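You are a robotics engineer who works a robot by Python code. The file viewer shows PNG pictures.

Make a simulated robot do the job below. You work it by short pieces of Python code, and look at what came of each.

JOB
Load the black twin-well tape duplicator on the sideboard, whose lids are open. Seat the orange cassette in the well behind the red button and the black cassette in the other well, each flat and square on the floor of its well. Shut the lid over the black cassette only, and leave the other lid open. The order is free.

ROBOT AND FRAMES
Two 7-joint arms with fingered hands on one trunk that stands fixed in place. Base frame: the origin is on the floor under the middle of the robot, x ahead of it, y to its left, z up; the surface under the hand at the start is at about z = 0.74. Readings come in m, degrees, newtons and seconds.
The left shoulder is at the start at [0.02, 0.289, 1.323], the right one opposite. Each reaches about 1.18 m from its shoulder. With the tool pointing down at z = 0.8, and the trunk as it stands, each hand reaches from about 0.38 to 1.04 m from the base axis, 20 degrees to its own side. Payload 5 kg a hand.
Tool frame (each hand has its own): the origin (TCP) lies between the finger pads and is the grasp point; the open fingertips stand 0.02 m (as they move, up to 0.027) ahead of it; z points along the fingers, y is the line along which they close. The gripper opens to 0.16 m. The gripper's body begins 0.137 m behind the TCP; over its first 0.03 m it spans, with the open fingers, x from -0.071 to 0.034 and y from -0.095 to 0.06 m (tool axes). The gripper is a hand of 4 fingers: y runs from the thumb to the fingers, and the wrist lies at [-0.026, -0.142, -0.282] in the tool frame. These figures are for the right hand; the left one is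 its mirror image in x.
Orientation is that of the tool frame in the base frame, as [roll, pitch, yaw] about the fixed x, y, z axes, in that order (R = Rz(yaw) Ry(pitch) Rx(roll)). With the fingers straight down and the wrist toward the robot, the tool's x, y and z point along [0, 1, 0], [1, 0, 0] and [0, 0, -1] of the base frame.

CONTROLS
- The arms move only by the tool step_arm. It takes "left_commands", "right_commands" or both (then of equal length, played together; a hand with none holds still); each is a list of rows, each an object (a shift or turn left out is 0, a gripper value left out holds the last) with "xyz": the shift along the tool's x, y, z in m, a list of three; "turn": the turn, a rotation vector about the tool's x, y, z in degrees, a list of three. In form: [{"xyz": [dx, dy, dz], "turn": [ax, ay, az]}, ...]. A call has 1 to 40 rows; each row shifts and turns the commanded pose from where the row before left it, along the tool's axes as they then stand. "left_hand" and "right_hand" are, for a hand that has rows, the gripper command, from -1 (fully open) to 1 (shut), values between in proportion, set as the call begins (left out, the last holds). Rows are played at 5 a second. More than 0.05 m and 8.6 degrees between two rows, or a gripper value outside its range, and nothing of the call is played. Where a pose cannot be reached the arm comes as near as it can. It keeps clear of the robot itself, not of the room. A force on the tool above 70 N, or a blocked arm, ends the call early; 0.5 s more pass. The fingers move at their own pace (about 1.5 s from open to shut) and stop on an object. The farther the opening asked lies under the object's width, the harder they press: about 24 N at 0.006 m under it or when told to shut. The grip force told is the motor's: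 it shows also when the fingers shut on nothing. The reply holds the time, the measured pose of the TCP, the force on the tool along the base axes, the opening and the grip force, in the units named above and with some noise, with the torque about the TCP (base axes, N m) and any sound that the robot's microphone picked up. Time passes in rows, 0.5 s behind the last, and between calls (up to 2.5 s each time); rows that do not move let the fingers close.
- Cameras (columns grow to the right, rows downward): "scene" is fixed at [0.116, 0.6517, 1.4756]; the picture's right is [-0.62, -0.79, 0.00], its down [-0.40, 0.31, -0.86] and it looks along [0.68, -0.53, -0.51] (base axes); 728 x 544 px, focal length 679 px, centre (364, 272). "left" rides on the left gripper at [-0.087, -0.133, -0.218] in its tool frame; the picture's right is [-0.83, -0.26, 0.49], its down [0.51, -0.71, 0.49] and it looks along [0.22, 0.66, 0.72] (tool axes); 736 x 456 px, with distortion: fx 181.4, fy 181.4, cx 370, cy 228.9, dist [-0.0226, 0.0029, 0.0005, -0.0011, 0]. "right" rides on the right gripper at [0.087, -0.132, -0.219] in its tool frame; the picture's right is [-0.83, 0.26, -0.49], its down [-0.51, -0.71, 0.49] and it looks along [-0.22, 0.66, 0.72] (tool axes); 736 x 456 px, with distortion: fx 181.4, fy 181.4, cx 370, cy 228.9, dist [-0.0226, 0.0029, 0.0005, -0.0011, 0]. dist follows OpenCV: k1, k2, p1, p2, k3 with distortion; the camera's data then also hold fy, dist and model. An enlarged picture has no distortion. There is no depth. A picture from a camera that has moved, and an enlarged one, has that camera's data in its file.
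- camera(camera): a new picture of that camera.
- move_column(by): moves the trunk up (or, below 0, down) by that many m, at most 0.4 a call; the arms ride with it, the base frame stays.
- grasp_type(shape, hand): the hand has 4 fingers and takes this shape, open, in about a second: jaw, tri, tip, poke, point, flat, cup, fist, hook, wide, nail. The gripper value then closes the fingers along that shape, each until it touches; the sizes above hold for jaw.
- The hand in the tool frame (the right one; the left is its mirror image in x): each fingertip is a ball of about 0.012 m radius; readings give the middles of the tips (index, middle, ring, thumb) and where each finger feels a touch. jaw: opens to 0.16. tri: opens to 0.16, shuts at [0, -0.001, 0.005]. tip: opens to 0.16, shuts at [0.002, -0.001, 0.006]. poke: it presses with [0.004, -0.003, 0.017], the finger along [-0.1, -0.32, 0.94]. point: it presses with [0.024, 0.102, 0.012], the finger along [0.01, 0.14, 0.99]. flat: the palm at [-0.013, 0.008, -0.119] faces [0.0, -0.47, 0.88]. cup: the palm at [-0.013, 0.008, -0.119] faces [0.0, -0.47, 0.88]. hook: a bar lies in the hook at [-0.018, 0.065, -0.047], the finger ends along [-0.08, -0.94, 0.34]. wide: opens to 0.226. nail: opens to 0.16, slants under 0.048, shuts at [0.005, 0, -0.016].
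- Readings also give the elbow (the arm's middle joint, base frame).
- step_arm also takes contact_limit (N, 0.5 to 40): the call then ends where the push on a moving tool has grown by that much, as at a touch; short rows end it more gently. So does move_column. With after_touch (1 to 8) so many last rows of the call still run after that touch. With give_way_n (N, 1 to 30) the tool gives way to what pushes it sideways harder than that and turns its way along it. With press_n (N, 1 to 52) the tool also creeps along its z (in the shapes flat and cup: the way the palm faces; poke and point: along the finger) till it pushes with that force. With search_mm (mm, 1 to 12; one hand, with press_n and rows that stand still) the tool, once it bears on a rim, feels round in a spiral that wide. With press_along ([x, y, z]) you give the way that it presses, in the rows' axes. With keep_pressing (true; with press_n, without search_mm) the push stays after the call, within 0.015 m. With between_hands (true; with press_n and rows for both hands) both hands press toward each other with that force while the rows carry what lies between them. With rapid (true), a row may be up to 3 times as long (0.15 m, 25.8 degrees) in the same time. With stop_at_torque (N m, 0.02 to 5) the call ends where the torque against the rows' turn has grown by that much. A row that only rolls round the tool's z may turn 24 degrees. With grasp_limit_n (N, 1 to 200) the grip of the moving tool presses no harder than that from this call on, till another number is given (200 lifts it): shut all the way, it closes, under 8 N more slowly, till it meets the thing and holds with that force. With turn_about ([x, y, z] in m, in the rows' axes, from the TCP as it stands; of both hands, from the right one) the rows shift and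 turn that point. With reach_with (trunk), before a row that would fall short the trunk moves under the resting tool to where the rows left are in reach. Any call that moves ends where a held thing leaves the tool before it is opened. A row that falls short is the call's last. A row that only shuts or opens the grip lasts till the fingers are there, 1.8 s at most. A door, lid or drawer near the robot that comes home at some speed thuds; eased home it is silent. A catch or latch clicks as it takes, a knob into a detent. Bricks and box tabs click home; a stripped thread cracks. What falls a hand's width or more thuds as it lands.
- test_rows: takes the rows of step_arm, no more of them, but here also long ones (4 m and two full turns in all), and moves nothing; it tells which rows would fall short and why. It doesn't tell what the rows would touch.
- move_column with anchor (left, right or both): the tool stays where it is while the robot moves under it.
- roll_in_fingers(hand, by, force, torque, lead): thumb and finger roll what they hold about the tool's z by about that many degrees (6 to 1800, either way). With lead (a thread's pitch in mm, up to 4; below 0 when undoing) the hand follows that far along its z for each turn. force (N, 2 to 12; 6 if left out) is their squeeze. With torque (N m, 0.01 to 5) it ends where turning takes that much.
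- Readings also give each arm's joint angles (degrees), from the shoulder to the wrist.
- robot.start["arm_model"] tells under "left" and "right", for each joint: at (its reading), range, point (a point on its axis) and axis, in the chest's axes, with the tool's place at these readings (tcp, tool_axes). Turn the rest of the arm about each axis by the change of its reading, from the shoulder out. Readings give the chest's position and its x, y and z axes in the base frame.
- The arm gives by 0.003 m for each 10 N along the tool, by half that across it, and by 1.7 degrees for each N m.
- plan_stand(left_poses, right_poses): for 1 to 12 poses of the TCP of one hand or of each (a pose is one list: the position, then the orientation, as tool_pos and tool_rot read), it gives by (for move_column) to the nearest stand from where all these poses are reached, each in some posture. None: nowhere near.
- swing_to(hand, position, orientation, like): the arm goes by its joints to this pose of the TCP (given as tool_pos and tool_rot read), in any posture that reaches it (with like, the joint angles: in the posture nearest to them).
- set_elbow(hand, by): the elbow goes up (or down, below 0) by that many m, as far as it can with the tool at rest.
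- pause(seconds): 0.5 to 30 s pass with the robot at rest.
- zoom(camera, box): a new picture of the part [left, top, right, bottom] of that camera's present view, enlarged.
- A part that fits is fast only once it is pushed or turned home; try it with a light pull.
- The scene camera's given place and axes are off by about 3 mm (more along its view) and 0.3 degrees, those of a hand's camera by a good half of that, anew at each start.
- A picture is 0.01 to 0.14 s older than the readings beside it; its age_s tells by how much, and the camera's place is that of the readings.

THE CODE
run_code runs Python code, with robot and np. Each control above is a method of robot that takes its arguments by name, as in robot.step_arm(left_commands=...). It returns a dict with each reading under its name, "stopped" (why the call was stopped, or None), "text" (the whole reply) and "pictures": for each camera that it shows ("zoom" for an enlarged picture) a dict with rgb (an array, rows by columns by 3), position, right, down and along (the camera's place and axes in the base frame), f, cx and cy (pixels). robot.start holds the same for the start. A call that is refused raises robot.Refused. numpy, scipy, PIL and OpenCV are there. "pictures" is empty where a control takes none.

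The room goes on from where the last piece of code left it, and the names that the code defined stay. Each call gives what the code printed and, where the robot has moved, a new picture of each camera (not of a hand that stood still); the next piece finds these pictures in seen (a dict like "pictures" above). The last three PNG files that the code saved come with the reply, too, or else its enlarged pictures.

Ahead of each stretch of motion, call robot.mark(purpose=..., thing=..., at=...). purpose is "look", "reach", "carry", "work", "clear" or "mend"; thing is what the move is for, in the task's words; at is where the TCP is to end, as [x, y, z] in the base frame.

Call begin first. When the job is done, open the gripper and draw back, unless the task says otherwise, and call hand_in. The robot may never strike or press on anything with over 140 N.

Request:
begin()

```text
The code runs in /workdir/runs/start0.
time_s: 0.0
left_tool_pos: [0.6218, 0.5512, 1.1492]
left_tool_rot: [-179.9, 0.2, 90.0]
left_contact_force: [-0.3, 0.2, 0.5]
left_torque: [0.0, 0.0, 0.0]
left_opening: 0.1594
left_gripper_force: 0.1
left_shape: jaw
left_fingertips: [[-0.011, 0.0915, 0.0055], [0.0189, 0.0916, 0.0059], [0.0486, 0.0932, -0.0003], [-0.0004, -0.0932, 0.0028]]
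left_joint angles: [166.8, 33.1, -16.8, 111.3, -29.9, -12.7, -7.0]
left_elbow: [0.1346, 0.5411, 1.6749]
right_tool_pos: [0.7162, -0.0811, 1.1271]
right_tool_rot: [-180.0, 0.1, 90.0]
right_contact_force: [-0.6, -0.3, -0.1]
right_torque: [-0.01, -0.01, 0.01]
right_opening: 0.1597
right_gripper_force: 0.0
right_shape: jaw
right_fingertips: [[0.0107, 0.09, 0.0051], [-0.0193, 0.0922, 0.0062], [-0.0484, 0.0929, 0.0005], [-0.0011, -0.0931, 0.0028]]
right_joint angles: [152.0, -22.7, 4.6, 104.9, 33.2, -9.2, -10.2]
right_elbow: [0.2429, -0.1167, 1.67]
trunk travel left (down, up): [-0.325, 0.365]
chest position: [0.0092, 0.0047, 1.3281]
chest axes: [[1.0, -0.0002, -0.0066], [0.0002, 1.0, -0.0035], [0.0066, 0.0035, 1.0]]
at 0 s; pictures: scene, right, left
```

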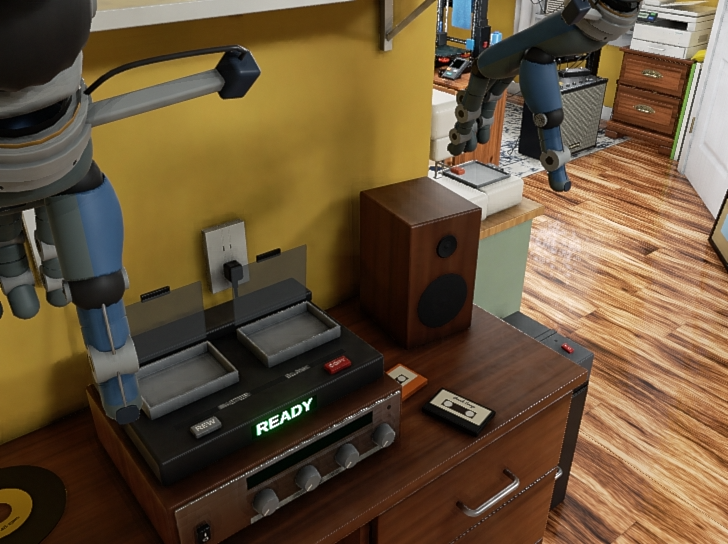

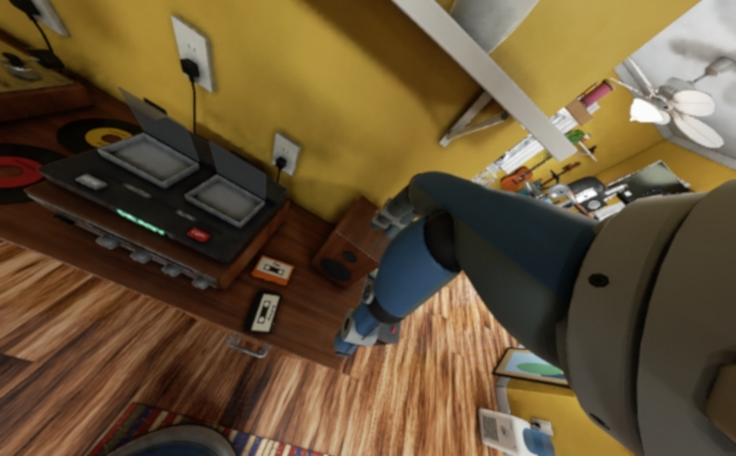

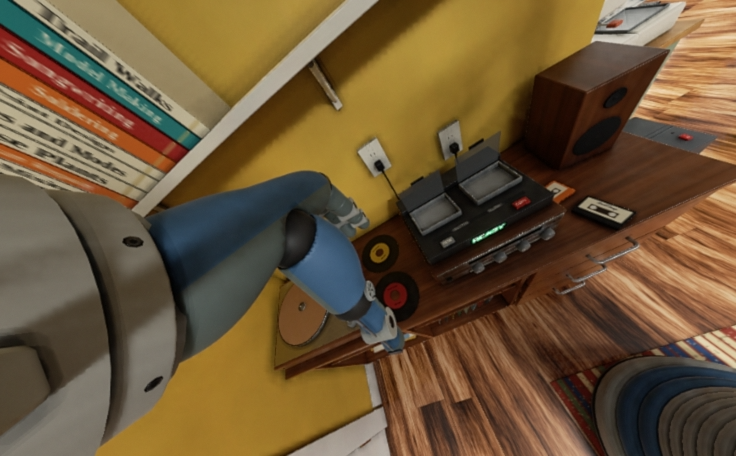

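```python
import pickle, json
from PIL import Image
print(robot.start.keys())
for k,v in robot.start['pictures'].items():
    print(k, {a:(b if a!='rgb' else b.shape) for a,b in v.items()})
print(robot.start['arm_model'])
Z={}
def zoom(name,cam,box):
    r=robot.zoom(camera=cam,box=box)
    p=r['pictures']['zoom']; Z[name]=p
    Image.fromarray(p['rgb']).save(f'{name}.png')
    print(name,{a:(b if a!='rgb' else b.shape) for a,b in p.items()})
    return p
zoom('s_wells','scene',[110,230,370,424])
zoom('s_cass','scene',[375,345,505,442])
zoom('r_all','right',[70,70,330,350])
```

```text
dict_keys(['stopped', 'text', 'time_s', 'left_tool_pos', 'left_tool_rot', 'left_contact_force', 'left_torque', 'left_opening', 'left_gripper_force', 'left_shape', 'left_fingertips', 'left_joint angles', 'left_elbow', 'right_tool_pos', 'right_tool_rot', 'right_contact_force', 'right_torque', 'right_opening', 'right_gripper_force', 'right_shape', 'right_fingertips', 'right_joint angles', 'right_elbow', 'trunk travel left (down, up)', 'chest position', 'chest axes', 'pictures', 'arm_model'])
scene {'position': array([0.116 , 0.6517, 1.4756]), 'right': array([-0.6187, -0.7856,  0.    ]), 'down': array([-0.3983,  0.3137, -0.8619]), 'along': array([ 0.6772, -0.5333, -0.507 ]), 'f': 679.3, 'cx': 364.0, 'cy': 272.0, 'age_s': 0.022, 'rgb': (544, 728, 3)}
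right {'position': array([0.5843, 0.0059, 1.3471]), 'right': array([ 0.2576, -0.8331,  0.4893]), 'down': array([-0.7111, -0.5064, -0.4878]), 'along': array([ 0.6542, -0.2223, -0.7229]), 'f': 181.4, 'cx': 370.0, 'cy': 228.9, 'fy': 181.4, 'dist': array([-0.0226,  0.0029,  0.0005, -0.0011,  0.    ]), 'model': 'radial', 'age_s': 0.02, 'rgb': (456, 736, 3)}
left {'position': array([0.4895, 0.4651, 1.3661]), 'right': array([-0.2593, -0.8354, -0.4847]), 'down': array([-0.7096,  0.5052, -0.4911]), 'along': array([ 0.6551,  0.2166, -0.7239]), 'f': 181.4, 'cx': 370.0, 'cy': 228.9, 'fy': 181.4, 'dist': array([-0.0226,  0.0029,  0.0005, -0.0011,  0.    ]), 'model': 'radial', 'age_s': 0.023, 'rgb': (456, 736, 3)}
{'left': {'at': [166.76, 33.07, -16.85, 111.28, -29.86, -12.69, -7.03], 'range': [[-66.0, 170.0], [-23.0, 147.0], [-147.0, 147.0], [2.0, 144.0], [-164.0, 164.0], [-115.0, 115.0], [-172.0, 172.0]], 'point': [[0.0113, 0.2036, -0.0033], [0.0113, 0.2844, -0.003], [0.0363, 0.3572, 0.1069], [0.1258, 0.5356, 0.3505], [0.2447, 0.5602, 0.288], [0.4606, 0.5688, 0.1088], [0.4942, 0.5691, 0.0652]], 'axis': [[0.0, -1.0, -0.0035], [-0.9749, -0.0008, 0.2226], [-0.1865, -0.5428, -0.8189], [-0.3988, 0.8036, -0.4418], [-0.769, -0.0306, 0.6386], [0.0971, -0.9929, 0.0693], [-0.6113, -0.0045, 0.7914]], 'slides': [False, False, False, False, False, False, False], 'tcp': [0.6064, 0.544, -0.1716], 'tool_axes': [[-0.0002, 1.0, 0.0055], [0.9999, 0.0002, 0.012], [0.012, 0.0055, -0.9999]]}, 'right': {'at': [151.99, -22.68, 4.65, 104.93, 33.23, -9.25, -10.17], 'range': [[-66.0, 170.0], [-23.0, 147.0], [-147.0, 147.0], [2.0, 144.0], [-164.0, 164.0], [-115.0, 115.0], [-172.0, 172.0]], 'point': [[0.0113, -0.2129, -0.0047], [0.0113, -0.2937, -0.005], [0.0687, -0.2424, 0.1048], [0.2328, -0.1199, 0.3442], [0.3511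, -0.1097, 0.2769], [0.5557, -0.1166, 0.0848], [0.5894, -0.1164, 0.0413]], 'axis': [[0.0, -1.0, -0.0035], [0.886, 0.0017, -0.4638], [0.4279, 0.3827, 0.8188], [-0.25, 0.9207, -0.2997], [0.729, -0.0247, -0.6841], [-0.1401, -0.9836, -0.1137], [0.6118, 0.0043, -0.791]], 'slides': [False, False, False, False, False, False, False], 'tcp': [0.7017, -0.0887, -0.1952], 'tool_axes': [[0.0005, 1.0, 0.0058], [0.9999, -0.0005, 0.0126], [0.0126, 0.0058, -0.9999]]}}
s_wells {'position': array([0.116 , 0.6517, 1.4756]), 'right': array([-0.6187, -0.7856,  0.    ]), 'down': array([-0.3983,  0.3137, -0.8619]), 'along': array([ 0.6772, -0.5333, -0.507 ]), 'f': 1901.9, 'cx': 711.2, 'cy': 118.0, 'age_s': 0.022, 'rgb': (544, 728, 3)}
s_cass {'position': array([0.116 , 0.6517, 1.4756]), 'right': array([-0.6187, -0.7856,  0.    ]), 'down': array([-0.3983,  0.3137, -0.8619]), 'along': array([ 0.6772, -0.5333, -0.507 ]), 'f': 3803.9, 'cx': -61.6, 'cy': -408.4, 'age_s': 0.022, 'rgb': (544, 728, 3)}
r_all {'position': array([0.5843, 0.0059, 1.3471]), 'right': array([ 0.2576, -0.8331,  0.4893]), 'down': array([-0.7111, -0.5064, -0.4878]), 'along': array([ 0.6542, -0.2223, -0.7229]), 'f': 282.5, 'cx': 609.1, 'cy': 258.5, 'age_s': 0.02, 'rgb': (454, 736, 3)}
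at 0 s; pictures: s_wells.png, s_cass.png, r_all.png
```

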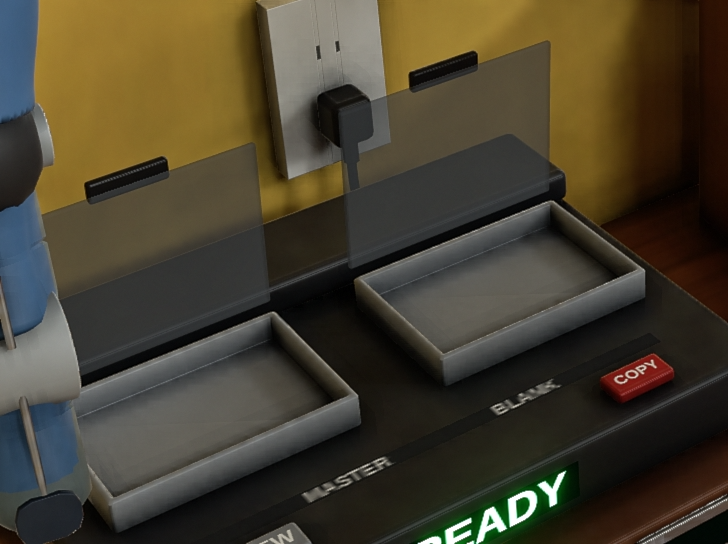

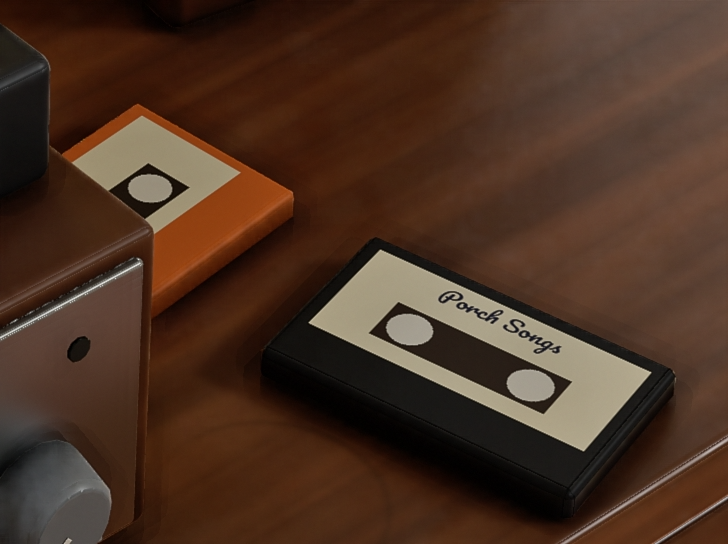

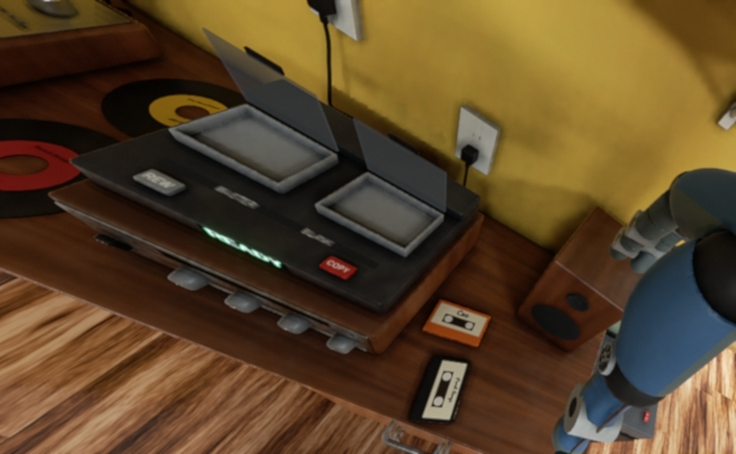

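```python
zoom('s_wR','scene',[228,236,358,376])
zoom('s_wL','scene',[120,280,260,424])
zoom('r_cass','right',[225,240,325,340])
```

```text
s_wR {'position': array([0.116 , 0.6517, 1.4756]), 'right': array([-0.6187, -0.7856,  0.    ]), 'down': array([-0.3983,  0.3137, -0.8619]), 'along': array([ 0.6772, -0.5333, -0.507 ]), 'f': 2639.4, 'cx': 639.9, 'cy': 139.9, 'age_s': 0.022, 'rgb': (544, 728, 3)}
s_wL {'position': array([0.116 , 0.6517, 1.4756]), 'right': array([-0.6187, -0.7856,  0.    ]), 'down': array([-0.3983,  0.3137, -0.8619]), 'along': array([ 0.6772, -0.5333, -0.507 ]), 'f': 2566.1, 'cx': 1021.3, 'cy': -30.2, 'age_s': 0.022, 'rgb': (544, 728, 3)}
r_cass {'position': array([0.5843, 0.0059, 1.3471]), 'right': array([ 0.2576, -0.8331,  0.4893]), 'down': array([-0.7111, -0.5064, -0.4878]), 'along': array([ 0.6542, -0.2223, -0.7229]), 'f': 809.0, 'cx': 797.1, 'cy': -49.8, 'age_s': 0.02, 'rgb': (454, 736, 3)}
at 0 s; pictures: s_wR.png, s_wL.png, r_cass.png
```

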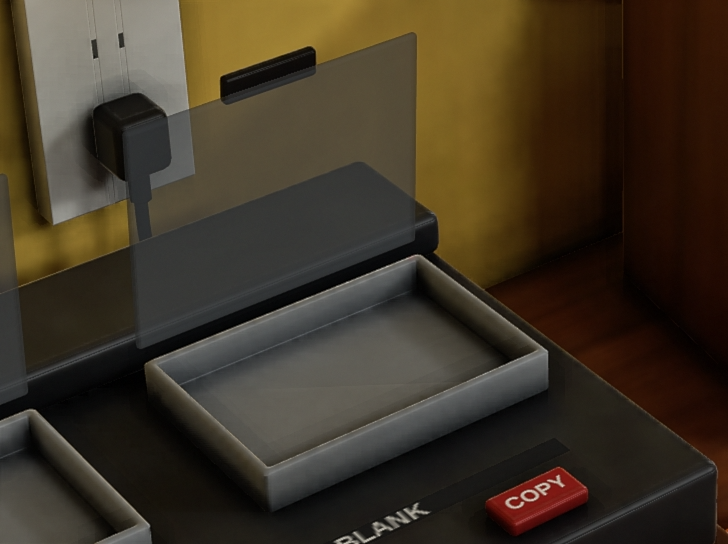

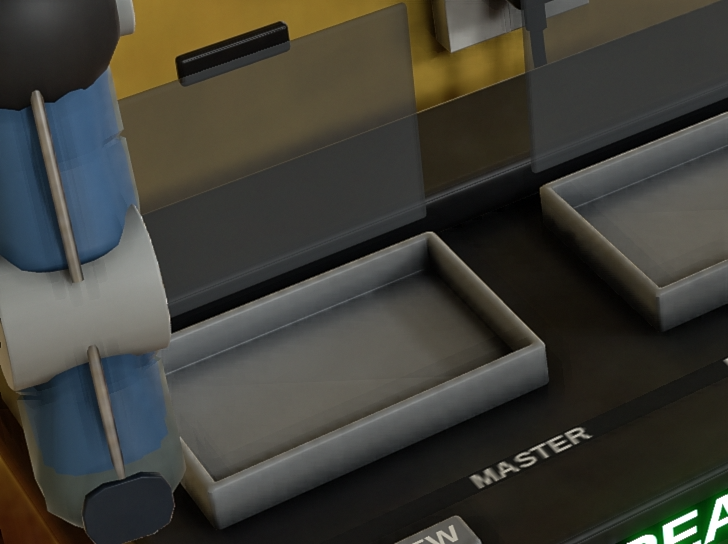

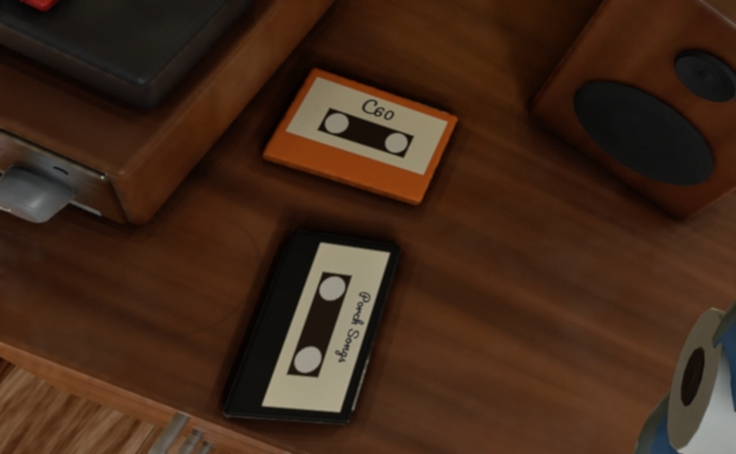

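```python
zoom('r_wells','right',[90,80,290,245])
zoom('l_wells','left',[390,125,550,255])
zoom('l_cass','left',[535,165,645,240])
```

```text
r_wells {'position': array([0.5843, 0.0059, 1.3471]), 'right': array([ 0.2576, -0.8331,  0.4893]), 'down': array([-0.7111, -0.5064, -0.4878]), 'along': array([ 0.6542, -0.2223, -0.7229]), 'f': 479.5, 'cx': 858.7, 'cy': 410.9, 'age_s': 0.02, 'rgb': (454, 736, 3)}
l_wells {'position': array([0.4895, 0.4651, 1.3661]), 'right': array([-0.2593, -0.8354, -0.4847]), 'down': array([-0.7096,  0.5052, -0.4911]), 'along': array([ 0.6551,  0.2166, -0.7239]), 'f': 616.5, 'cx': 18.5, 'cy': 363.8, 'age_s': 0.023, 'rgb': (454, 736, 3)}
l_cass {'position': array([0.4895, 0.4651, 1.3661]), 'right': array([-0.2593, -0.8354, -0.4847]), 'down': array([-0.7096,  0.5052, -0.4911]), 'along': array([ 0.6551,  0.2166, -0.7239]), 'f': 1052.2, 'cx': -956.3, 'cy': 388.7, 'age_s': 0.023, 'rgb': (454, 736, 3)}
at 0 s; pictures: r_wells.png, l_wells.png, l_cass.png
```

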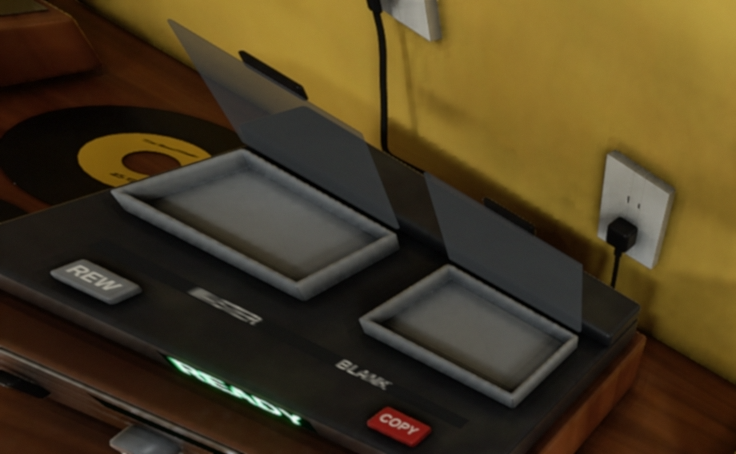

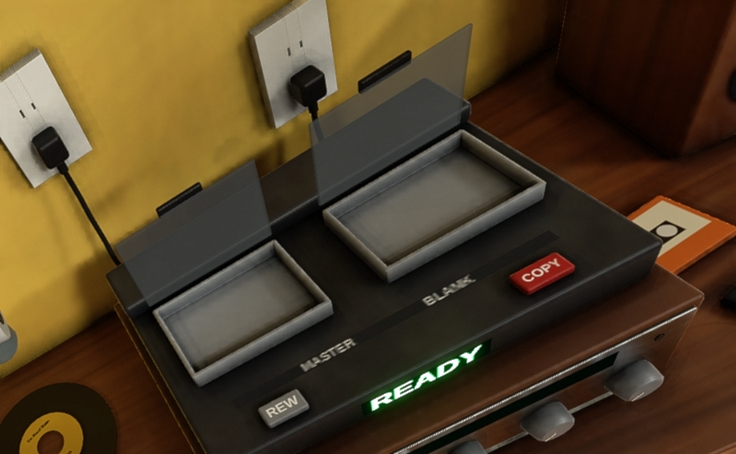

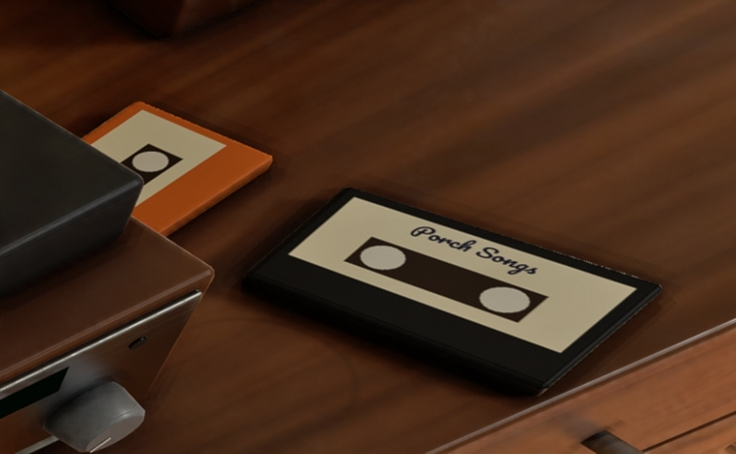

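```python
np.set_printoptions(precision=4,suppress=True,linewidth=160)
import cv2
def ray(p,uv):
    if isinstance(p,str): p=Z[p]
    x=(uv[0]-p['cx'])/p['f']; y=(uv[1]-p['cy'])/p.get('fy',p['f'])
    if 'dist' in p and p['dist'] is not None and np.any(p['dist']):
        q=cv2.undistortPoints(np.array([[[x,y]]],float),np.eye(3),np.array(p['dist'],float))[0,0]; x,y=q
    d=p['along']+x*p['right']+y*p['down']
    return np.array(p['position']),d/np.linalg.norm(d)
def proj(p,X):
    if isinstance(p,str): p=Z[p]
    v=np.array(X,float)-p['position']; c=np.array([v@p['right'],v@p['down'],v@p['along']])
    if 'dist' in p and p['dist'] is not None and np.any(p['dist']):
        q=cv2.projectPoints(c[None],np.zeros(3),np.zeros(3),np.array([[p['f'],0,p['cx']],[0,p['fy'],p['cy']],[0,0,1]]),np.array(p['dist'],float))[0][0,0]; return q
    return np.array([p['cx']+p['f']*c[0]/c[2],p['cy']+p['f']*c[1]/c[2]])
def tri(obs):
    A=np.zeros((3,3));b=np.zeros(3);R=[]
    for n,uv in obs:
        o,d=ray(n,uv);M=np.eye(3)-np.outer(d,d);A+=M;b+=M@o;R.append((o,M))
    X=np.linalg.solve(A,b)
    return X,[round(1000*np.linalg.norm(M@(X-o)),1) for o,M in R]
def onz(n,uv,z):
    o,d=ray(n,uv);return o+d*(z-o[2])/d[2]
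P={
'R_bl':[('s_wR',(146,364)),('r_wells',(449,264)),('l_wells',(323,211))],
'R_br':[('s_wR',(419,254)),('r_wells',(578,337)),('l_wells',(462,129))],
'R_fr':[('s_wR',(548,349)),('r_wells',(512,399)),('l_wells',(546,181))],
'R_fl':[('s_wR',(269,477)),('r_wells',(360,319)),('l_wells',(387,269))],
'L_bl':[('r_wells',(243,149)),('l_wells',(153,310))],
'L_br':[('s_wL',(431,232)),('r_wells',(397,235)),('l_wells',(275,240))],
'L_fr':[('s_wL',(545,343)),('r_wells',(299,287)),('l_wells',(332,302))],
'L_fl':[('s_wL',(213,495)),('r_wells',(111,191)),('l_wells',(195,377))],
'Rlid_tr':[('s_wR',(415,32)),('r_wells',(582,265)),('l_wells',(472,24))],
'Rlid_br':[('s_wR',(415,240)),('r_wells',(581,332)),('l_wells',(461,124))],
'Rlid_bl':[('s_wR',(138,348)),('l_wells',(319,206))],
'Llid_tr':[('s_wL',(405,3)),('r_wells',(362,135)),('l_wells',(256,159))],
'Llid_tl':[('r_wells',(168,19)),('l_wells',(112,247))],
'Llid_br':[('s_wL',(425,216)),('r_wells',(399,229)),('l_wells',(272,234))],
'Ltab_r':[('s_wL',(285,22)),('r_wells',(302,87)),('l_wells',(200,183))],
'Ltab_l':[('s_wL',(177,58)),('r_wells',(240,51)),('l_wells',(157,209))],
'copy':[('s_wR',(536,493)),('r_wells',(399,423)),('l_wells',(541,270))],
'O_br':[('s_cass',(138,104)),('r_cass',(458,117)),('l_cass',(139,101))],
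'O_fr':[('s_cass',(293,193)),('r_cass',(419,203)),('l_cass',(272,156))],
'O_hubR':[('s_cass',(150,188)),('r_cass',(396,143)),('l_cass',(150,161))],
'B_hub1':[('s_cass',(409,329)),('r_cass',(332,288)),('l_cass',(382,257))],
'B_hub2':[('s_cass',(531,385)),('r_cass',(308,360)),('l_cass',(505,300))],
'B_lab1':[('s_cass',(381,250)),('r_cass',(390,252)),('l_cass',(354,197))],
'B_lab2':[('s_cass',(652,373)),('r_cass',(341,412)),('l_cass',(637,288))],
'B_lab3':[('s_cass',(584,451)),('r_cass',(262,406)),('l_cass',(561,352))],
'B_lab4':[('s_cass',(308,323)),('r_cass',(320,242)),('l_cass',(288,253))],
}
W={}
for k,o in P.items():
    W[k],e=tri(o);print(k,W[k],e)
```

```text
R_bl [0.8741 0.2921 0.9022] [np.float64(5.1), np.float64(3.0), np.float64(4.0)]
R_br [0.8742 0.1676 0.9016] [np.float64(5.0), np.float64(2.6), np.float64(4.3)]
R_fr [0.7861 0.1681 0.9031] [np.float64(4.5), np.float64(1.5), np.float64(4.6)]
R_fl [0.7864 0.2919 0.9029] [np.float64(5.8), np.float64(2.9), np.float64(5.1)]
L_bl [0.8718 0.4594 0.9099] [np.float64(0.5), np.float64(0.5)]
L_br [0.8744 0.3386 0.9017] [np.float64(4.8), np.float64(2.9), np.float64(4.1)]
L_fr [0.787  0.3385 0.9024] [np.float64(4.0), np.float64(2.6), np.float64(3.6)]
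L_fl [0.7866 0.4627 0.9023] [np.float64(5.2), np.float64(3.2), np.float64(4.8)]
Rlid_tr [0.8685 0.1682 1.0053] [np.float64(4.9), np.float64(3.2), np.float64(3.4)]
Rlid_br [0.877  0.1672 0.9063] [np.float64(4.7), np.float64(3.2), np.float64(3.9)]
Rlid_bl [0.8997 0.2817 0.885 ] [np.float64(1.2), np.float64(1.2)]
Llid_tr [0.8681 0.3378 1.0057] [np.float64(4.9), np.float64(2.6), np.float64(4.2)]
Llid_tl [0.8679 0.4621 1.0101] [np.float64(0.5), np.float64(0.5)]
Llid_br [0.8777 0.3386 0.9071] [np.float64(4.7), np.float64(2.8), np.float64(4.1)]
Ltab_r [0.8728 0.3813 1.0117] [np.float64(4.6), np.float64(2.7), np.float64(3.4)]
Ltab_l [0.8722 0.4199 1.0125] [np.float64(4.7), np.float64(2.2), np.float64(4.1)]
copy [0.7296 0.2161 0.8927] [np.float64(4.8), np.float64(2.5), np.float64(4.4)]
O_br [0.8192 0.0177 0.7393] [np.float64(4.3), np.float64(1.9), np.float64(4.7)]
O_fr [0.7562 0.0097 0.7401] [np.float64(4.2), np.float64(1.2), np.float64(5.1)]
O_hubR [0.7837 0.0437 0.7418] [np.float64(4.2), np.float64(1.4), np.float64(4.8)]
B_hub1 [0.6891 0.0273 0.7424] [np.float64(4.0), np.float64(1.2), np.float64(4.8)]
B_hub2 [0.6506 0.0167 0.7423] [np.float64(3.8), np.float64(1.1), np.float64(4.6)]
B_lab1 [0.7202 0.0087 0.7414] [np.float64(4.1), np.float64(1.5), np.float64(4.7)]
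B_lab2 [ 0.6336 -0.0148  0.7413] [np.float64(3.9), np.float64(1.1), np.float64(4.8)]
B_lab3 [0.6228 0.0247 0.7427] [np.float64(3.9), np.float64(1.2), np.float64(4.8)]
B_lab4 [0.7092 0.0483 0.7427] [np.float64(4.3), np.float64(1.5), np.float64(5.1)]
at 0 s; pictures: none, as the robot has not moved
```

```python
zoom('s_spk','scene',[330,160,600,440])
zoom('s_rh','scene',[420,0,660,200])
zoom('r_spk','right',[220,180,420,345])
```

```text
s_spk {'position': array([0.116 , 0.6517, 1.4756]), 'right': array([-0.6187, -0.7856,  0.    ]), 'down': array([-0.3983,  0.3137, -0.8619]), 'along': array([ 0.6772, -0.5333, -0.507 ]), 'f': 1319.7, 'cx': 167.8, 'cy': 217.6, 'age_s': 0.022, 'rgb': (544, 728, 3)}
s_rh {'position': array([0.116 , 0.6517, 1.4756]), 'right': array([-0.6187, -0.7856,  0.    ]), 'down': array([-0.3983,  0.3137, -0.8619]), 'along': array([ 0.6772, -0.5333, -0.507 ]), 'f': 1847.6, 'cx': -114.7, 'cy': 739.8, 'age_s': 0.022, 'rgb': (544, 728, 3)}
r_spk {'position': array([0.5843, 0.0059, 1.3471]), 'right': array([ 0.2576, -0.8331,  0.4893]), 'down': array([-0.7111, -0.5064, -0.4878]), 'along': array([ 0.6542, -0.2223, -0.7229]), 'f': 490.7, 'cx': 506.1, 'cy': 134.3, 'age_s': 0.02, 'rgb': (454, 736, 3)}
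at 0 s; pictures: s_spk.png, s_rh.png, r_spk.png
```

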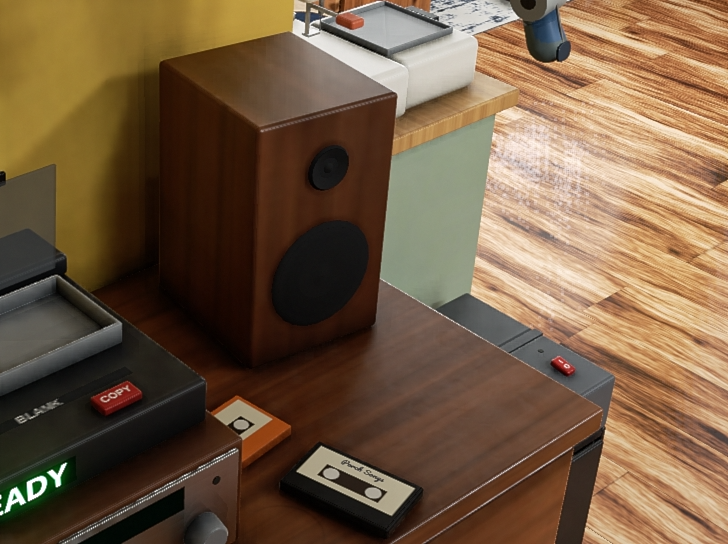

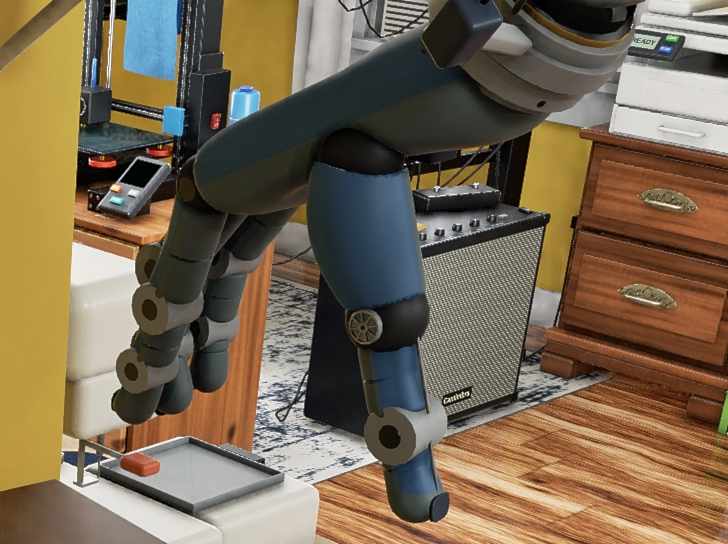

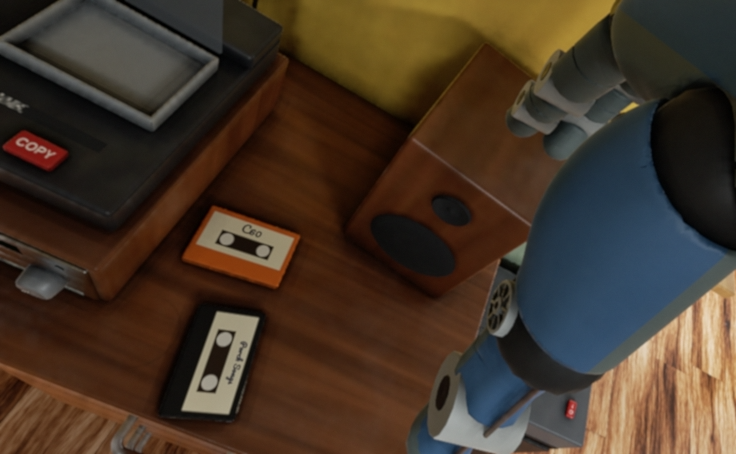

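```python
zoom('l_spk','left',[490,20,736,240])
zoom('s_shelf','scene',[0,0,460,340])
zoom('r_shelf','right',[360,0,660,200])
```

```text
l_spk {'position': array([0.4895, 0.4651, 1.3661]), 'right': array([-0.2593, -0.8354, -0.4847]), 'down': array([-0.7096,  0.5052, -0.4911]), 'along': array([ 0.6551,  0.2166, -0.7239]), 'f': 356.7, 'cx': -33.4, 'cy': 432.1, 'age_s': 0.023, 'rgb': (454, 736, 3)}
s_shelf {'position': array([0.116 , 0.6517, 1.4756]), 'right': array([-0.6187, -0.7856,  0.    ]), 'down': array([-0.3983,  0.3137, -0.8619]), 'along': array([ 0.6772, -0.5333, -0.507 ]), 'f': 1075.0, 'cx': 576.1, 'cy': 430.5, 'age_s': 0.022, 'rgb': (544, 728, 3)}
r_shelf {'position': array([0.5843, 0.0059, 1.3471]), 'right': array([ 0.2576, -0.8331,  0.4893]), 'down': array([-0.7111, -0.5064, -0.4878]), 'along': array([ 0.6542, -0.2223, -0.7229]), 'f': 389.0, 'cx': 51.0, 'cy': 516.3, 'age_s': 0.02, 'rgb': (454, 736, 3)}
at 0 s; pictures: l_spk.png, s_shelf.png, r_shelf.png
```

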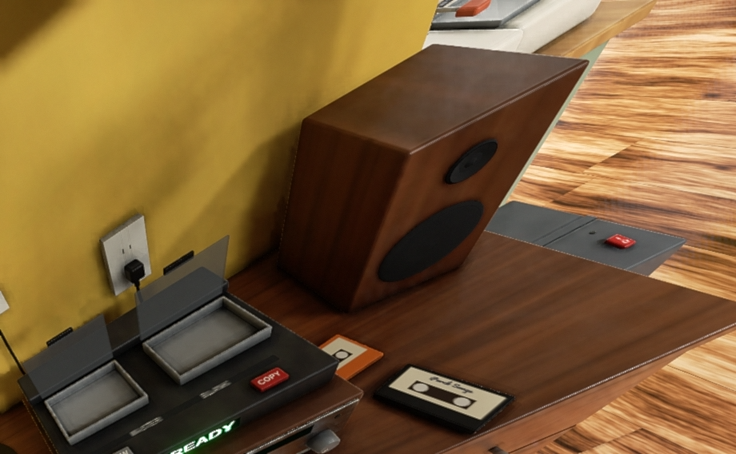

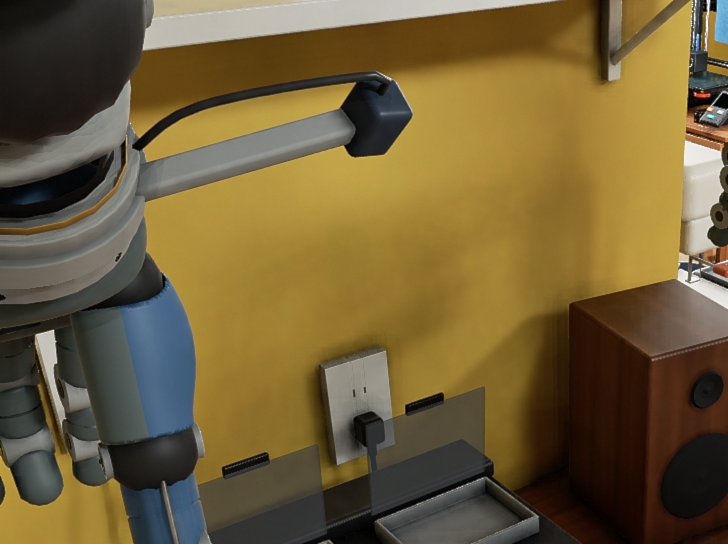

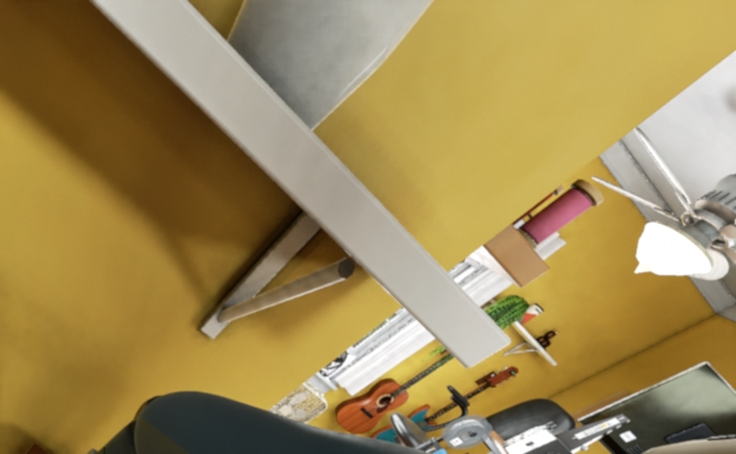

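```python
from scipy.optimize import least_squares
from scipy.spatial.transform import Rotation as Rot
del P['Rlid_bl']
P.update({
'spk_ftl':[('s_spk',(259,128)),('r_spk',(413,138)),('l_spk',(410,153))],
'spk_btl':[('s_spk',(160,62)),('r_spk',(486,42)),('l_spk',(303,119))],
'spk_ftr':[('s_spk',(396,93)),('l_spk',(589,61))],
'spk_fbl':[('s_spk',(252,366)),('r_spk',(345,232)),('l_spk',(349,312))],
'dup_ftr':[('s_cass',(47,65)),('r_cass',(142,85)),('l_cass',(141,180))],
'rec_ftr':[('s_cass',(152,230)),('r_cass',(112,178)),('l_cass',(213,272))],
})
def camof(n): return n[0]
cams=['s','r','l']
def adj(p,c):
    R=Rot.from_rotvec(c[3:]).as_matrix()
    q=dict(p); q['position']=p['position']+c[:3]
    for k in('right','down','along'): q[k]=R@p[k]
    return q
keys=list(P)
def res(v):
    r=[];C={c:v[6*i:6*i+6] for i,c in enumerate(cams)}
    for c in cams:
        s=1 if c=='s' else 0.6
        r+=list(C[c][:3]/(0.003*s))+list(C[c][3:]/np.radians(0.3*s))
    A={n:adj(Z[n],C[camof(n)]) for n in Z}
    for j,k in enumerate(keys):
        X=v[18+3*j:21+3*j]
        for n,uv in P[k]:
            r+=list((proj(A[n],X)-uv)/1.5)
    return np.array(r)
v0=np.concatenate([np.zeros(18)]+[tri(P[k])[0] for k in keys])
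sol=least_squares(res,v0,loss='soft_l1',x_scale=0.001)
v=sol.x
C0={c:v[6*i:6*i+6] for i,c in enumerate(cams)}
for c in cams: print(c,C0[c][:3]*1000,np.degrees(C0[c][3:]))
A={n:adj(Z[n],C0[camof(n)]) for n in Z}
for j,k in enumerate(keys):
    W[k]=v[18+3*j:21+3*j]; print(k,W[k],[round(float(np.linalg.norm(proj(A[n],W[k])-uv)),1) for n,uv in P[k]])
zt=W['B_hub1'][2]
print('orange',[onz(A['r_cass'],uv,zt) for uv in [(314,68),(458,117),(419,203),(263,155)]])
print('black',[onz(A['s_cass'],uv,zt) for uv in [(375,237),(675,371),(571,492),(262,350)]])
```

```text
s [ 2.7618 -0.7979  1.7413] [-0.304  -0.1891 -0.1361]
r [ 0.7908 -0.3627 -1.6695] [-0.0192  0.0404 -0.0581]
l [-2.474   0.6764  0.7368] [-0.0241 -0.0509  0.0562]
R_bl [0.8724 0.2897 0.9066] [0.5, 0.9, 0.5]
R_br [0.8721 0.1661 0.9069] [0.1, 0.4, 0.2]
R_fr [0.7847 0.1666 0.9084] [0.0, 0.6, 0.5]
R_fl [0.785  0.2895 0.9064] [1.2, 2.0, 2.0]
L_bl [0.8737 0.4602 0.9062] [0.6, 0.6]
L_br [0.8731 0.3361 0.9059] [0.1, 0.5, 0.6]
L_fr [0.7865 0.3358 0.9068] [0.4, 0.4, 1.9]
L_fl [0.7856 0.4599 0.9057] [0.8, 1.6, 0.9]
Rlid_tr [0.8669 0.1665 1.0095] [0.2, 0.8, 1.2]
Rlid_br [0.875  0.1657 0.9118] [0.3, 0.9, 1.7]
Llid_tr [0.8679 0.3358 1.0087] [0.8, 0.5, 1.6]
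Llid_tl [0.87   0.4629 1.0069] [0.8, 1.0]
Llid_br [0.8765 0.3361 0.9114] [0.2, 0.2, 0.7]
Ltab_r [0.8723 0.3787 1.0148] [0.4, 0.2, 1.2]
Ltab_l [0.872  0.4175 1.0153] [0.6, 1.3, 0.1]
copy [0.7286 0.214  0.8972] [0.5, 1.7, 0.2]
O_br [0.816  0.0182 0.7487] [0.2, 0.6, 0.8]
O_fr [0.7541 0.0105 0.7494] [0.1, 2.1, 0.8]
O_hubR [0.7812 0.0438 0.7507] [0.2, 0.4, 0.3]
B_hub1 [0.6876 0.0275 0.751 ] [0.1, 0.1, 0.1]
B_hub2 [0.6496 0.0172 0.751 ] [0.4, 0.4, 0.7]
B_lab1 [0.7182 0.0091 0.7502] [0.5, 1.0, 0.5]
B_lab2 [ 0.6326 -0.014   0.7502] [0.4, 0.2, 0.3]
B_lab3 [0.6221 0.0249 0.751 ] [0.4, 0.1, 0.3]
B_lab4 [0.7075 0.0482 0.7509] [0.5, 0.6, 0.8]
spk_ftl [ 0.8462 -0.0241  0.9889] [1.3, 0.6, 1.0]
spk_btl [ 1.0095 -0.046   0.9886] [0.8, 0.6, 0.4]
spk_ftr [ 0.8235 -0.164   0.9901] [0.1, 0.1]
spk_fbl [ 0.8458 -0.0258  0.7438] [0.3, 1.1, 0.8]
dup_ftr [0.7102 0.1459 0.8871] [0.2, 1.0, 1.1]
rec_ftr [0.6773 0.138  0.8506] [0.4, 2.1, 2.8]
orange [array([0.8019, 0.1153, 0.751 ]), array([0.8156, 0.0181, 0.751 ]), array([0.7524, 0.0099, 0.751 ]), array([0.7393, 0.1066, 0.751 ])]
black [array([0.723 , 0.0068, 0.751 ]), array([ 0.6287, -0.0189,  0.751 ]), array([0.6134, 0.0394, 0.751 ]), array([0.7071, 0.0665, 0.751 ])]
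at 0 s; pictures: none, as the robot has not moved
```

```python
def xz_line(obs):
    A_=[];b=[]
    for p,uv in obs:
        o,d=ray(p,uv);n=np.array([-d[2],d[0]]);n/=np.linalg.norm(n);A_.append(n);b.append(n@o[[0,2]])
    return np.linalg.lstsq(np.array(A_),np.array(b),rcond=None)[0]
print('shelf low edge',xz_line([(A['s_shelf'],(143,50)),(A['s_shelf'],(550,1)),(A['r_shelf'],(90,0)),(A['r_shelf'],(465,367))]))
print('shelf top edge',xz_line([(A['s_shelf'],(152,17)),(A['s_shelf'],(290,0)),(A['r_shelf'],(187,0)),(A['r_shelf'],(510,340))]))
print('bracket foot',tri([(A['s_shelf'],(610,80)),(A['r_shelf'],(207,333))]))
print('receiver bottom edge',[onz(A['r_cass'],uv,0.74) for uv in [(147,222),(240,113),(335,0)]])
print('receiver top edge',[onz(A['r_spk'],uv,0.851) for uv in [(88,272),(281,55)]],[onz(A['l_spk'],uv,0.851) for uv in [(362,392),(335,374)]],[onz(A['s_cass'],uv,0.851) for uv in [(152,228),(55,152)]])
print('table front edge',[onz(A['s_spk'],uv,0.74) for uv in [(600,412),(400,535)]])
print('inner R',[onz(A['s_wR'],uv,0.9065) for uv in [(157,365),(416,261),(538,349),(270,468)]])
print('outer R',[onz(A['s_wR'],uv,0.9065) for uv in [(146,364),(419,254),(548,349),(269,477)]])
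print('plugs',tri([(A['s_wR'],(140,140)),(A['l_wells'],(309,85)),(A['r_wells'],(621,236))]),tri([(A['l_wells'],(51,147)),(A['r_wells'],(374,0))]))
def Rtool(yawdeg,lean=0):
    # yaw: direction of tool y in base xy (0 = +x); lean: top of the hand toward robot, about tool y
    a=np.radians(yawdeg); y=np.array([np.cos(a),np.sin(a),0]); z=np.array([0,0,-1.]); x=np.cross(y,z)
    R=np.stack([x,y,z],1)
    return R@Rot.from_euler('y',-lean,degrees=True).as_matrix()
def eul(R): return Rot.from_matrix(R).as_euler('xyz',degrees=True)
print(Rtool(90,25), eul(Rtool(0,0)))
def pose(p,R): return [float(a) for a in list(p)+list(eul(R))]
for lean in (0,15,25):
    print(lean,'L', robot.plan_stand(left_poses=[pose([0.668,0.023,0.755],Rtool(15,lean)),pose([0.83,0.398,0.92],Rtool(90,lean))])['text'])
    print(lean,'L orange', robot.plan_stand(left_poses=[pose([0.777,0.05,0.755],Rtool(98,lean)),pose([0.83,0.228,0.92],Rtool(90,lean))])['text'])
    print(lean,'R', robot.plan_stand(right_poses=[pose([0.777,0.05,0.755],Rtool(98,lean)),pose([0.83,0.228,0.92],Rtool(90,lean))])['text'])
```

```text
shelf low edge [0.8573 1.3414]
shelf top edge [0.8584 1.3611]
bracket foot (array([ 1.0429, -0.1282,  1.2199]), [np.float64(0.8), np.float64(0.8)])
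receiver bottom edge [array([0.6833, 0.1362, 0.74  ]), array([0.7592, 0.1356, 0.74  ]), array([0.8564, 0.1354, 0.74  ])]
receiver top edge [array([0.6759, 0.139 , 0.851 ]), array([0.9552, 0.1425, 0.851 ])] [array([0.6793, 0.1378, 0.851 ]), array([0.7146, 0.1372, 0.851 ])] [array([0.6775, 0.1377, 0.851 ]), array([0.7164, 0.1374, 0.851 ])]
table front edge [array([ 0.607 , -0.2273,  0.74  ]), array([0.6108, 0.0264, 0.74  ])]
inner R [array([0.8694, 0.2866, 0.9065]), array([0.8691, 0.1696, 0.9065]), array([0.7894, 0.1679, 0.9065]), array([0.7886, 0.2866, 0.9065])]
outer R [array([0.8725, 0.2895, 0.9065]), array([0.8726, 0.1657, 0.9065]), array([0.7871, 0.1649, 0.9065]), array([0.7844, 0.2896, 0.9065])]
plugs (array([1.0192, 0.212 , 0.9103]), [np.float64(2.0), np.float64(2.1), np.float64(0.4)]) (array([1.0245, 0.4618, 1.0077]), [np.float64(10.1), np.float64(10.1)])
[[-0.9063  0.      0.4226]
 [ 0.      1.     -0.    ]
 [-0.4226  0.     -0.9063]] [180.   0.  90.]
0 L by: 0.0
0 L orange by: None
0 R by: None
15 L by: -0.1
15 L orange by: None
15 R by: None
25 L by: 0.0
25 L orange by: 0.0
25 R by: -0.2
at 0 s; pictures: scene
```

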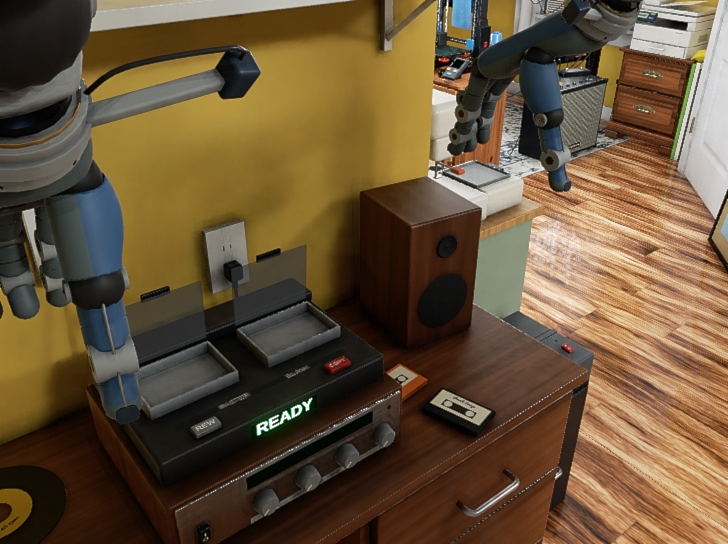

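```python
robot.mark(purpose="reach",thing="black cassette",at=[0.668,0.023,0.758])
r=robot.grasp_type(shape='tip',hand='left')
print(r['text'])
last=r
zoom('l_hand','left',[200,120,520,400])
zoom('s_lh','scene',[0,130,330,430])
```

```text
time_s: 0.9
left_tool_pos: [0.6203, 0.5524, 1.1488]
left_tool_rot: [-179.9, 0.2, 90.1]
left_contact_force: [-0.2, -0.7, 0.1]
left_torque: [0.02, -0.03, -0.01]
left_opening: 0.1504
left_gripper_force: 0.0
left_shape: tip
left_fingertips: [[-0.0012, 0.0904, 0.004], [0.0155, -0.0054, -0.0667], [0.0448, -0.011, -0.0841], [-0.0004, -0.0932, 0.0028]]
left_joint angles: [166.8, 33.0, -16.9, 111.3, -29.8, -12.7, -7.0]
left_elbow: [0.136, 0.5397, 1.6759]
right_tool_pos: [0.716, -0.0808, 1.1273]
right_tool_rot: [-179.9, 0.1, 90.0]
right_contact_force: [0.1, 0.8, 0.0]
right_torque: [0.02, -0.02, -0.05]
right_opening: 0.1597
right_gripper_force: 0.0
right_shape: jaw
right_fingertips: [[0.0107, 0.09, 0.0051], [-0.0193, 0.0922, 0.0062], [-0.0484, 0.0929, 0.0005], [-0.0011, -0.0931, 0.0028]]
right_joint angles: [152.0, -22.8, 4.6, 104.9, 33.2, -9.4, -10.1]
right_elbow: [0.2418, -0.1117, 1.6723]
trunk travel left (down, up): [-0.325, 0.365]
chest position: [0.0091, 0.0046, 1.3281]
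chest axes: [[1.0, 0.0, -0.0065], [-0.0001, 1.0, -0.0034], [0.0065, 0.0034, 1.0]]
l_hand {'position': array([0.4891, 0.465 , 1.3661]), 'right': array([-0.2587, -0.8357, -0.4844]), 'down': array([-0.7105,  0.5044, -0.4907]), 'along': array([ 0.6544,  0.2172, -0.7243]), 'f': 286.2, 'cx': 383.3, 'cy': 176.1, 'age_s': 0.044, 'rgb': (454, 736, 3)}
s_lh {'position': array([0.116 , 0.6517, 1.4756]), 'right': array([-0.6187, -0.7856,  0.    ]), 'down': array([-0.3983,  0.3137, -0.8619]), 'along': array([ 0.6772, -0.5333, -0.507 ]), 'f': 1231.7, 'cx': 660.1, 'cy': 257.5, 'age_s': 0.027, 'rgb': (544, 728, 3)}
at 1 s; pictures: scene, left, l_hand.png, s_lh.png
```

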